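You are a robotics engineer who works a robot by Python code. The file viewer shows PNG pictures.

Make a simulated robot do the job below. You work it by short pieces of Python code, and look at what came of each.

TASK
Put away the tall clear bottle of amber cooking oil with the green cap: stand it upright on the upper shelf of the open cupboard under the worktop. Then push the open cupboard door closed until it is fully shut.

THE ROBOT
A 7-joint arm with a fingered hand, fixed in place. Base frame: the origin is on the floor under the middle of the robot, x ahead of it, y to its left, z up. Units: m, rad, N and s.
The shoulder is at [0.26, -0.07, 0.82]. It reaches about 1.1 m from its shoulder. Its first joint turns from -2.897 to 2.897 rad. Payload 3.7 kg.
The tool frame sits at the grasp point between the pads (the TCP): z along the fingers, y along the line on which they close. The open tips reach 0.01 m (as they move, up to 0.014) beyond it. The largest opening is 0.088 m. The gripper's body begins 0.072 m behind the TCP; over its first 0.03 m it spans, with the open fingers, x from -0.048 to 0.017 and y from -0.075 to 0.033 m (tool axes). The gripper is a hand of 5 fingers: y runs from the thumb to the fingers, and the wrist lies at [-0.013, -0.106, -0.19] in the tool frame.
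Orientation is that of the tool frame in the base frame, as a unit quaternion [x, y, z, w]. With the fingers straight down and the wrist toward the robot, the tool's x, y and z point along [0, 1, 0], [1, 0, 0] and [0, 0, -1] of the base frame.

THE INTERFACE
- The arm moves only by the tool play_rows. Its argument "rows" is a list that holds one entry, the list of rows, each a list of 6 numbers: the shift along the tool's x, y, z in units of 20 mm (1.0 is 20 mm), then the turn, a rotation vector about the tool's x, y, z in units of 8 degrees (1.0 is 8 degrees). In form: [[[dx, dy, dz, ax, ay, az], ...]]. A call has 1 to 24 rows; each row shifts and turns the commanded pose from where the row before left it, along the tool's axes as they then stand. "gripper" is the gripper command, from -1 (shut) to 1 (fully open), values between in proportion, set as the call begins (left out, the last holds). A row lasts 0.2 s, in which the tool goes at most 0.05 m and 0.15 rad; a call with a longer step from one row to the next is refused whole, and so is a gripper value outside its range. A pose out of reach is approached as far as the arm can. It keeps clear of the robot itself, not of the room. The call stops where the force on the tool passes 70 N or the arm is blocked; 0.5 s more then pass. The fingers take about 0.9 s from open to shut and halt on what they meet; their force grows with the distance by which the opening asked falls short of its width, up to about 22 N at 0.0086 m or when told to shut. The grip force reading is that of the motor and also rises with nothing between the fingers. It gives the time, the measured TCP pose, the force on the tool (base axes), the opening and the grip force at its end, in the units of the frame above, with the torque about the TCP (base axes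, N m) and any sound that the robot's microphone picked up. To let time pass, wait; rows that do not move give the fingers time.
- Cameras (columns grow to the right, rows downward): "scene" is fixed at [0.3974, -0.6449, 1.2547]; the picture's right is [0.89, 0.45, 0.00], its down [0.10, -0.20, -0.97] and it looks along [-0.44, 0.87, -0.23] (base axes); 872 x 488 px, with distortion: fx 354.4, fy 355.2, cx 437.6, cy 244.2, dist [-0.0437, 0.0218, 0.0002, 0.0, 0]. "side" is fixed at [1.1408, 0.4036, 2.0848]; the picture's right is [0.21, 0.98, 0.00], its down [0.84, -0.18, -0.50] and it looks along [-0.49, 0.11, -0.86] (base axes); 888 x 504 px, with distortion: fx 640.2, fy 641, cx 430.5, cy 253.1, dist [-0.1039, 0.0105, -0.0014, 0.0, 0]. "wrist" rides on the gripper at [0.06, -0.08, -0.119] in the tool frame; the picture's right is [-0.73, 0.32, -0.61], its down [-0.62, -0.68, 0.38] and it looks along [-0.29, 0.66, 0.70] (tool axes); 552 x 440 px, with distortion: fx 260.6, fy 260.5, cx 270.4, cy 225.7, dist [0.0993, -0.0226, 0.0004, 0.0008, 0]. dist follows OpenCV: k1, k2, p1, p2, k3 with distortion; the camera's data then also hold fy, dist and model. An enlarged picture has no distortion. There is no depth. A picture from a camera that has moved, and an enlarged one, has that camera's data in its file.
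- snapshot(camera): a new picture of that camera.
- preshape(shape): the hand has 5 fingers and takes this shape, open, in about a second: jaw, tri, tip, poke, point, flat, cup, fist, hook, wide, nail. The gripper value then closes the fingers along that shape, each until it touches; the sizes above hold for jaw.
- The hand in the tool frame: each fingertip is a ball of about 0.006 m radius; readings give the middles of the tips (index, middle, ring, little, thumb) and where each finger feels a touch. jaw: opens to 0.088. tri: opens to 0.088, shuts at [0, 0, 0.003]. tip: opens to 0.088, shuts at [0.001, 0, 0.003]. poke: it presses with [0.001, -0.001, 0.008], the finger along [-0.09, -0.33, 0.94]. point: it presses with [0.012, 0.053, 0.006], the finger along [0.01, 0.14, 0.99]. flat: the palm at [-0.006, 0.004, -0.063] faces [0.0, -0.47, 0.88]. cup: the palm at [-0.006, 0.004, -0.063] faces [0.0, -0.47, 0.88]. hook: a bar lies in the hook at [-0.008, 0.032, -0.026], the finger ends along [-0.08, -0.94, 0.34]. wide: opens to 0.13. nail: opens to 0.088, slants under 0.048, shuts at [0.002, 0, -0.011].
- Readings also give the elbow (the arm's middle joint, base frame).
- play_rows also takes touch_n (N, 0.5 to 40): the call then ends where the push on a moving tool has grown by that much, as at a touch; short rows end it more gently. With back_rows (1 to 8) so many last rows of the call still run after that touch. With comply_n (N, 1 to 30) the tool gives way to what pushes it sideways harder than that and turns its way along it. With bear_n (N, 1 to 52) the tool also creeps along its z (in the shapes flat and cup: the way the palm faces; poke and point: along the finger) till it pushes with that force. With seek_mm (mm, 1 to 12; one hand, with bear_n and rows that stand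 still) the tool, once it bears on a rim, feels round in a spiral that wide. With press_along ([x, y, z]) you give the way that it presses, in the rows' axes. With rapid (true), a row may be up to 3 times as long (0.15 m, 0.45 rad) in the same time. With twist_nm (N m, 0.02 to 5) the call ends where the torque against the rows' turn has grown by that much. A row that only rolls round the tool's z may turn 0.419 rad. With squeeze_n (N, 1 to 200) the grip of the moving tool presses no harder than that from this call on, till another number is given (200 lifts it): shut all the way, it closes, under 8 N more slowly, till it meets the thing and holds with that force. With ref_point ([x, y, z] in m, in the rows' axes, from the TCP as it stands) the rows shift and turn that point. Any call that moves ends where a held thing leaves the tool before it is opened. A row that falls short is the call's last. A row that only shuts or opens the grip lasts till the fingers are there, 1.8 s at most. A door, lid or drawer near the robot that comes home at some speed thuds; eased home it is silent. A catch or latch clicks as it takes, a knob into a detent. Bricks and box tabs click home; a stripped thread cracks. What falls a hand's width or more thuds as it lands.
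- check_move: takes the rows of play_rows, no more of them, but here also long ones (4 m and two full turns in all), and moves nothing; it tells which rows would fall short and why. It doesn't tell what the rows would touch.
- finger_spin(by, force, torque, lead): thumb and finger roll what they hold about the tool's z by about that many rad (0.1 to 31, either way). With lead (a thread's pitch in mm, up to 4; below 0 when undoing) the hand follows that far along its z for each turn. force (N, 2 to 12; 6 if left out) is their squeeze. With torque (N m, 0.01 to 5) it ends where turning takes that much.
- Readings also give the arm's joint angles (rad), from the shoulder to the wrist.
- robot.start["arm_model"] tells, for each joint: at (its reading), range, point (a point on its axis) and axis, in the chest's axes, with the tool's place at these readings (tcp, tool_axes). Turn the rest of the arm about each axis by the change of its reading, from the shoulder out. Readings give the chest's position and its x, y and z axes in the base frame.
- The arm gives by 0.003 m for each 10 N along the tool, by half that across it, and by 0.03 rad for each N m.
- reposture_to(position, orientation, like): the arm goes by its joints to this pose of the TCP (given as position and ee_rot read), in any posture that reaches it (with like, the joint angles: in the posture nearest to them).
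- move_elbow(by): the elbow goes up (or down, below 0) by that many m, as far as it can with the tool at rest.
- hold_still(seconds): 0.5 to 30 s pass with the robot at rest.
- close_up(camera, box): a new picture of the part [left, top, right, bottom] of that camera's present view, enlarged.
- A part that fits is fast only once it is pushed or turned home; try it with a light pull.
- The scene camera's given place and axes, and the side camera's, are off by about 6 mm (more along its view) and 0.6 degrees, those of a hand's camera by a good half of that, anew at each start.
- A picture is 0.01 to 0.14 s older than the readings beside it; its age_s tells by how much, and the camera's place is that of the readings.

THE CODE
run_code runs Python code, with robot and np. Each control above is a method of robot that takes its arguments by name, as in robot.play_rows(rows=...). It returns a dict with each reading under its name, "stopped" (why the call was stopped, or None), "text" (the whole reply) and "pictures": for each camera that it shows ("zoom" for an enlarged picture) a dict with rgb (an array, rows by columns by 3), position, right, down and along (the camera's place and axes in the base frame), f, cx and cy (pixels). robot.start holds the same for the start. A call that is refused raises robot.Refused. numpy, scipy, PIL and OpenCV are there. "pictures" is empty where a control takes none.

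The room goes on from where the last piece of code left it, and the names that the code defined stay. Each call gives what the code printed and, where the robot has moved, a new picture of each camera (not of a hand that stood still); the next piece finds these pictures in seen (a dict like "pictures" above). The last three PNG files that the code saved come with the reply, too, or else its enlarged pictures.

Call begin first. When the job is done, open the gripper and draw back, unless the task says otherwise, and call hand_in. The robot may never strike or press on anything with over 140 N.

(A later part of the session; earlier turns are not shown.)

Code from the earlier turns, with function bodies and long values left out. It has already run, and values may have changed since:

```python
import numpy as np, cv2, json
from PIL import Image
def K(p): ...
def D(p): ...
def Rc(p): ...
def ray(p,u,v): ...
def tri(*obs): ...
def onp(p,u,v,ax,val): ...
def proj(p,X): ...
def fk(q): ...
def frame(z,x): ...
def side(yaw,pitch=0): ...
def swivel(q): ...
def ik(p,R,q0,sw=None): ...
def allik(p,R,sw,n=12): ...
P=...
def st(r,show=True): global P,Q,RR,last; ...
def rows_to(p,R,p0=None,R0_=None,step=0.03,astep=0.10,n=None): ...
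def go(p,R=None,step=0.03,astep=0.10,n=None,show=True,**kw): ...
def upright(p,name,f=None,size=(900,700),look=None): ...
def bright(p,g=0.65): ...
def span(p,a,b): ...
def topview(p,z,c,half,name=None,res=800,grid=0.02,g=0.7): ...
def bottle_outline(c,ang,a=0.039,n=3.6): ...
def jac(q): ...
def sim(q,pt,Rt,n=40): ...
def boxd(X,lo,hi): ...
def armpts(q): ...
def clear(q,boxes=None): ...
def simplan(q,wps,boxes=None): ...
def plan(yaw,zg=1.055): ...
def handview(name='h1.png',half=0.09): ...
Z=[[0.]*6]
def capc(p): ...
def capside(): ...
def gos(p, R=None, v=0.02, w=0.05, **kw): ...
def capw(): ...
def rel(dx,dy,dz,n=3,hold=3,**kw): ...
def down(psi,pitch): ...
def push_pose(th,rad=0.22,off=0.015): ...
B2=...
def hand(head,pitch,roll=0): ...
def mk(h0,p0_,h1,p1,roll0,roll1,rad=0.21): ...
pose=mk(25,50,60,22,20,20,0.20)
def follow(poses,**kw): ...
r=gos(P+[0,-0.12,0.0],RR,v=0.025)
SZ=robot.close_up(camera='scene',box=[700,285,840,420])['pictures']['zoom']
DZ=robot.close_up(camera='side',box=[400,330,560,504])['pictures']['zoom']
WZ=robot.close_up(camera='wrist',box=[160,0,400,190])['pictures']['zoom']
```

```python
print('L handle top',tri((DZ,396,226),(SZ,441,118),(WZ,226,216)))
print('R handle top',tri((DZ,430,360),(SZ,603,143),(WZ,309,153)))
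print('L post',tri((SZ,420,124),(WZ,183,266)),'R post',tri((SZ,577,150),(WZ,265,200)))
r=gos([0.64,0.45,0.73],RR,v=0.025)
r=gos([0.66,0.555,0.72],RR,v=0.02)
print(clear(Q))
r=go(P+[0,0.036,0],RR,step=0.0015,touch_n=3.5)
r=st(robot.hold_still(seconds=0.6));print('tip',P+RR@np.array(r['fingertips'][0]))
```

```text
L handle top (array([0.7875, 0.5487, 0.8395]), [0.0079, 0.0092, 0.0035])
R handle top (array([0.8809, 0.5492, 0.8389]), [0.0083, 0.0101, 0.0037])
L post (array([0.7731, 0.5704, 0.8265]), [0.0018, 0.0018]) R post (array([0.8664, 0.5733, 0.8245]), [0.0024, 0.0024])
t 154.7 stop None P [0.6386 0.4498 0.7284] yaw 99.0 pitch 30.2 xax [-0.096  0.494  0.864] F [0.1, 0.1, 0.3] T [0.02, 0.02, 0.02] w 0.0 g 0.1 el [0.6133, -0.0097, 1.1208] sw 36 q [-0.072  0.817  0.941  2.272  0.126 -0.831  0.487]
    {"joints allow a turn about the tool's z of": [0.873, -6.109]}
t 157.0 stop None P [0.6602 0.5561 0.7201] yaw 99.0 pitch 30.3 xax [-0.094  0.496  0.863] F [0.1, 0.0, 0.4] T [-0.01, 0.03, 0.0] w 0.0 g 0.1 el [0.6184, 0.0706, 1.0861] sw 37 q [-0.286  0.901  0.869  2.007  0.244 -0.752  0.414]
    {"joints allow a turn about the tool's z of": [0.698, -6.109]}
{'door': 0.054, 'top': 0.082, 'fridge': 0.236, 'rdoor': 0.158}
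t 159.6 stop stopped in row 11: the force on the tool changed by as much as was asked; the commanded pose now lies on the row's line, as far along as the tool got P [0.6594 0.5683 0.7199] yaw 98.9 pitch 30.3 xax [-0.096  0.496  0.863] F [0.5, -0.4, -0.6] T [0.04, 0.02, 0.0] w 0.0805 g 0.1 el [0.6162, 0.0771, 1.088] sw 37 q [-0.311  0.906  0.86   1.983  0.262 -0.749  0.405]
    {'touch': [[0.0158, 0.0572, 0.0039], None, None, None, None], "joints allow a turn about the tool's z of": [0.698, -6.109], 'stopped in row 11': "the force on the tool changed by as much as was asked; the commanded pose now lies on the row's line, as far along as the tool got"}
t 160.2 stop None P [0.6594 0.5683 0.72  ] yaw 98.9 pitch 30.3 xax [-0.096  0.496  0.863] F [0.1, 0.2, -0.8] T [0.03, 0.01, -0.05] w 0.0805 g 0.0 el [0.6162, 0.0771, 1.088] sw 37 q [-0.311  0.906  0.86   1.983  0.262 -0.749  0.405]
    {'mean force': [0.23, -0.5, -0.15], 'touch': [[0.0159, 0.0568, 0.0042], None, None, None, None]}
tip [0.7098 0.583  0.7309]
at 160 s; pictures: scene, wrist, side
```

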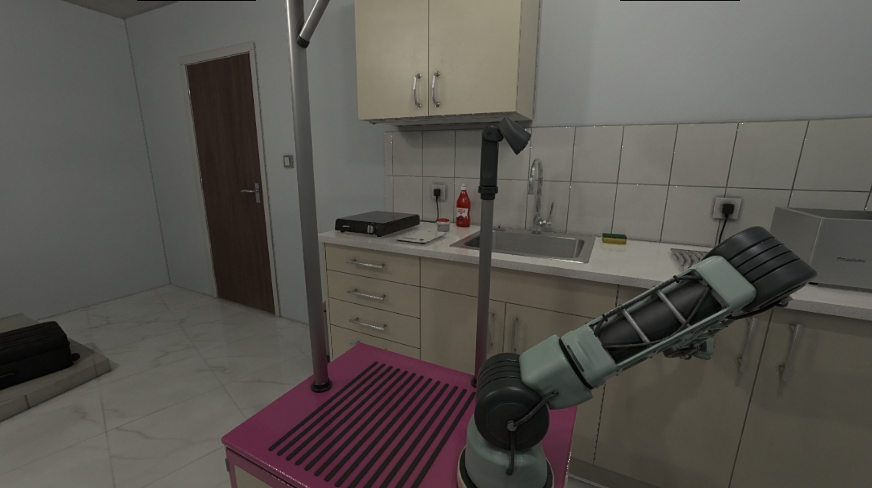

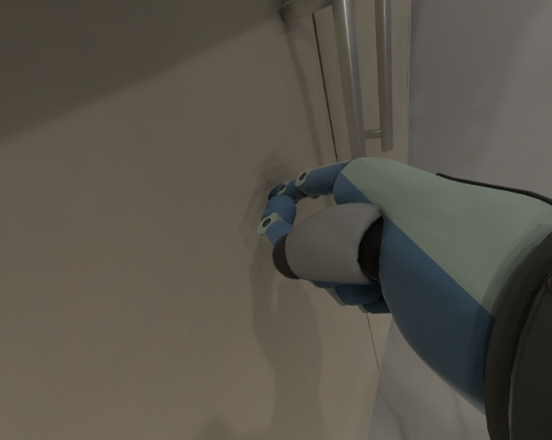

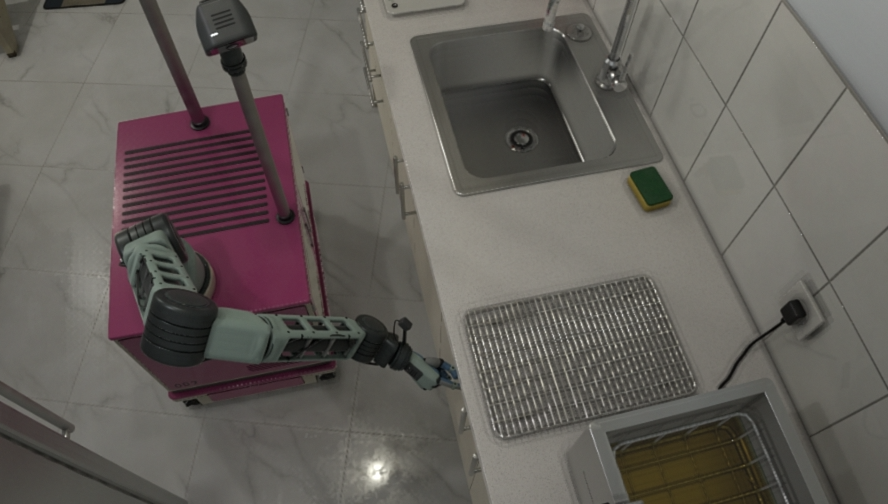

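```python
r=gos([0.65,0.44,0.74],RR,v=0.025)
simplan(Q,[([0.60,0.42,1.0],RR)],B2)
r=gos([0.60,0.42,1.0],RR,v=0.03)
r=st(robot.preshape(shape='jaw'))
r=st(robot.play_rows(rows=[Z*3],gripper=1,squeeze_n=200))
r=st(robot.hold_still(seconds=2))
SZ=robot.close_up(camera='scene',box=[560,250,872,488])['pictures']['zoom']
```

```text
t 162.0 stop None P [0.6513 0.4381 0.7391] yaw 99.0 pitch 30.2 xax [-0.096  0.494  0.864] F [0.2, -0.1, 0.5] T [-0.03, -0.02, 0.03] w 0.0805 g 0.2 el [0.6045, -0.0235, 1.1341] sw 35 q [-0.035  0.784  0.942  2.272  0.099 -0.789  0.517]
    {"joints allow a turn about the tool's z of": [0.873, -6.109]}
[0.6  0.42 1.  ] [ 0.67  0.19  1.65  2.19  0.22 -0.2   0.83] sw 13 el [ 0.35 -0.09  1.28] {'top': 0.143, 'fridge': 0.151, 'pole': 0.242, 'head': 0.206} lim 0.28 minq6 0.20
t 165.2 stop None P [0.6012 0.4207 1.001 ] yaw 99.0 pitch 30.3 xax [-0.094  0.496  0.863] F [-1.3, -0.9, 0.1] T [0.01, 0.01, -0.01] w 0.0805 g 0.1 el [0.3508, -0.0914, 1.2775] sw 13 q [ 0.684  0.188  1.67   2.185  0.25  -0.199  0.794]
    {"joints allow a turn about the tool's z of": [3.316, -5.061]}
t 166.1 stop None P [0.6013 0.4206 1.0008] yaw 99.0 pitch 30.2 xax [-0.096  0.494  0.864] F [-0.9, 0.7, -1.3] T [0.01, 0.0, -0.04] w 0.081 g 0.0 el [0.3508, -0.0914, 1.2775] sw 13 q [ 0.684  0.188  1.669  2.185  0.25  -0.199  0.794]
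t 167.1 stop None P [0.6013 0.4206 1.0008] yaw 99.0 pitch 30.2 xax [-0.096  0.494  0.864] F [0.5, -0.2, 0.1] T [0.03, 0.0, -0.01] w 0.0801 g 0.1 el [0.3508, -0.0914, 1.2775] sw 13 q [ 0.684  0.188  1.669  2.185  0.25  -0.199  0.794]
    {'mean force': [-0.19, -0.07, -0.09], "joints allow a turn about the tool's z of": [3.316, -5.061]}
t 169.3 stop None P [0.6013 0.4206 1.0008] yaw 99.0 pitch 30.2 xax [-0.096  0.494  0.864] F [0.0, -0.8, -0.1] T [0.02, 0.03, 0.04] w 0.0801 g 0.0 el [0.3508, -0.0914, 1.2775] sw 13 q [ 0.684  0.188  1.669  2.185  0.25  -0.199  0.794]
    {'mean force': [-0.11, -0.14, 0.12]}
at 170 s; pictures: scene, wrist, side, 187_zoom.png
```

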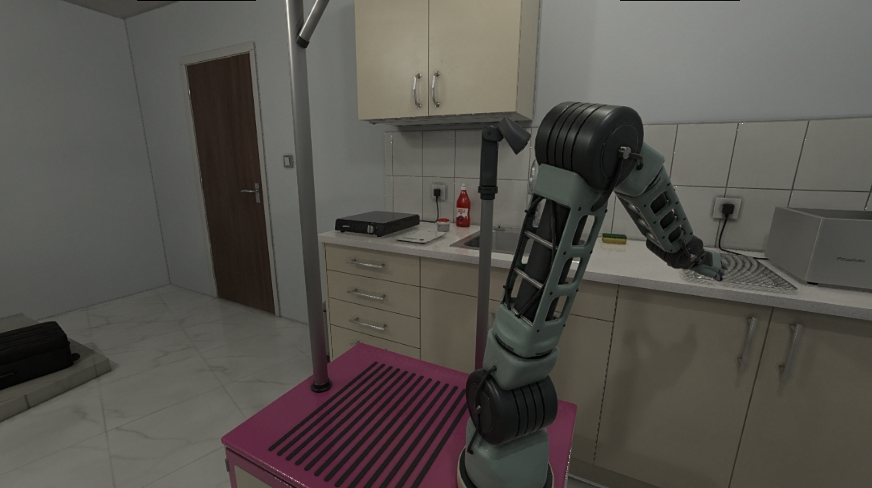

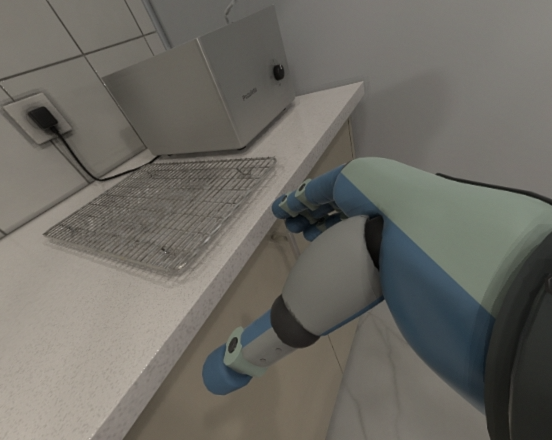

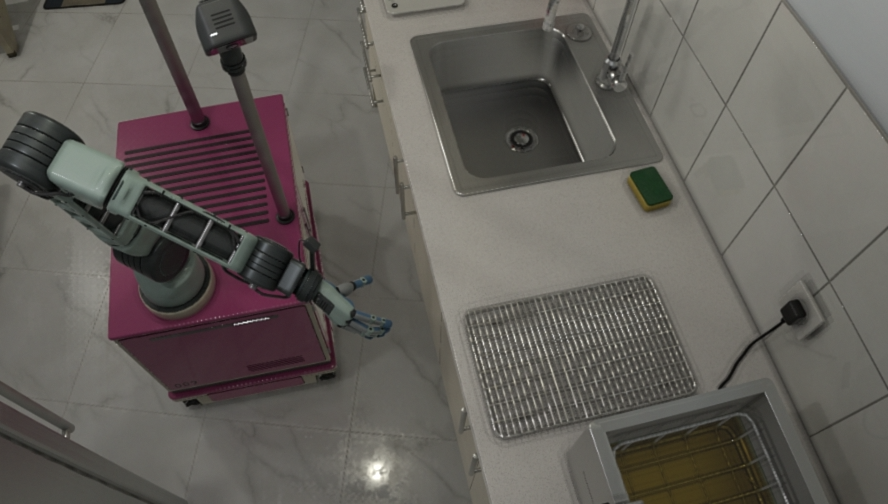

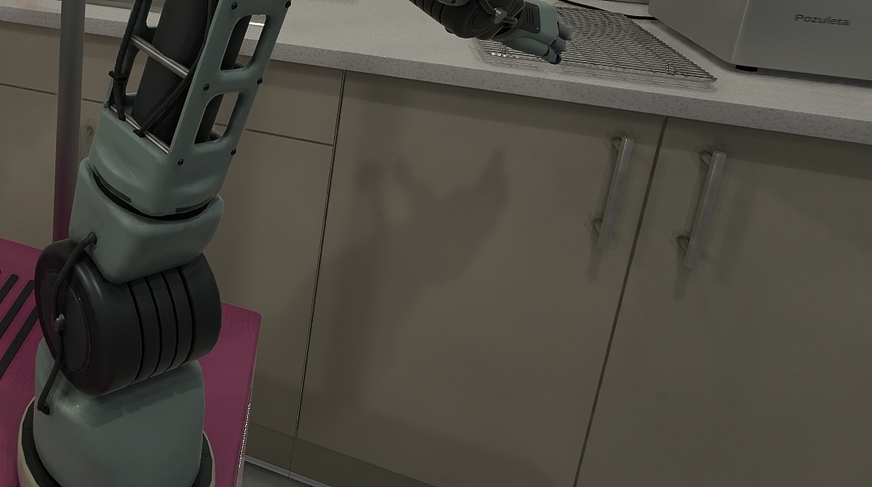

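Request:
hand_in()

```text
Handed in.
```

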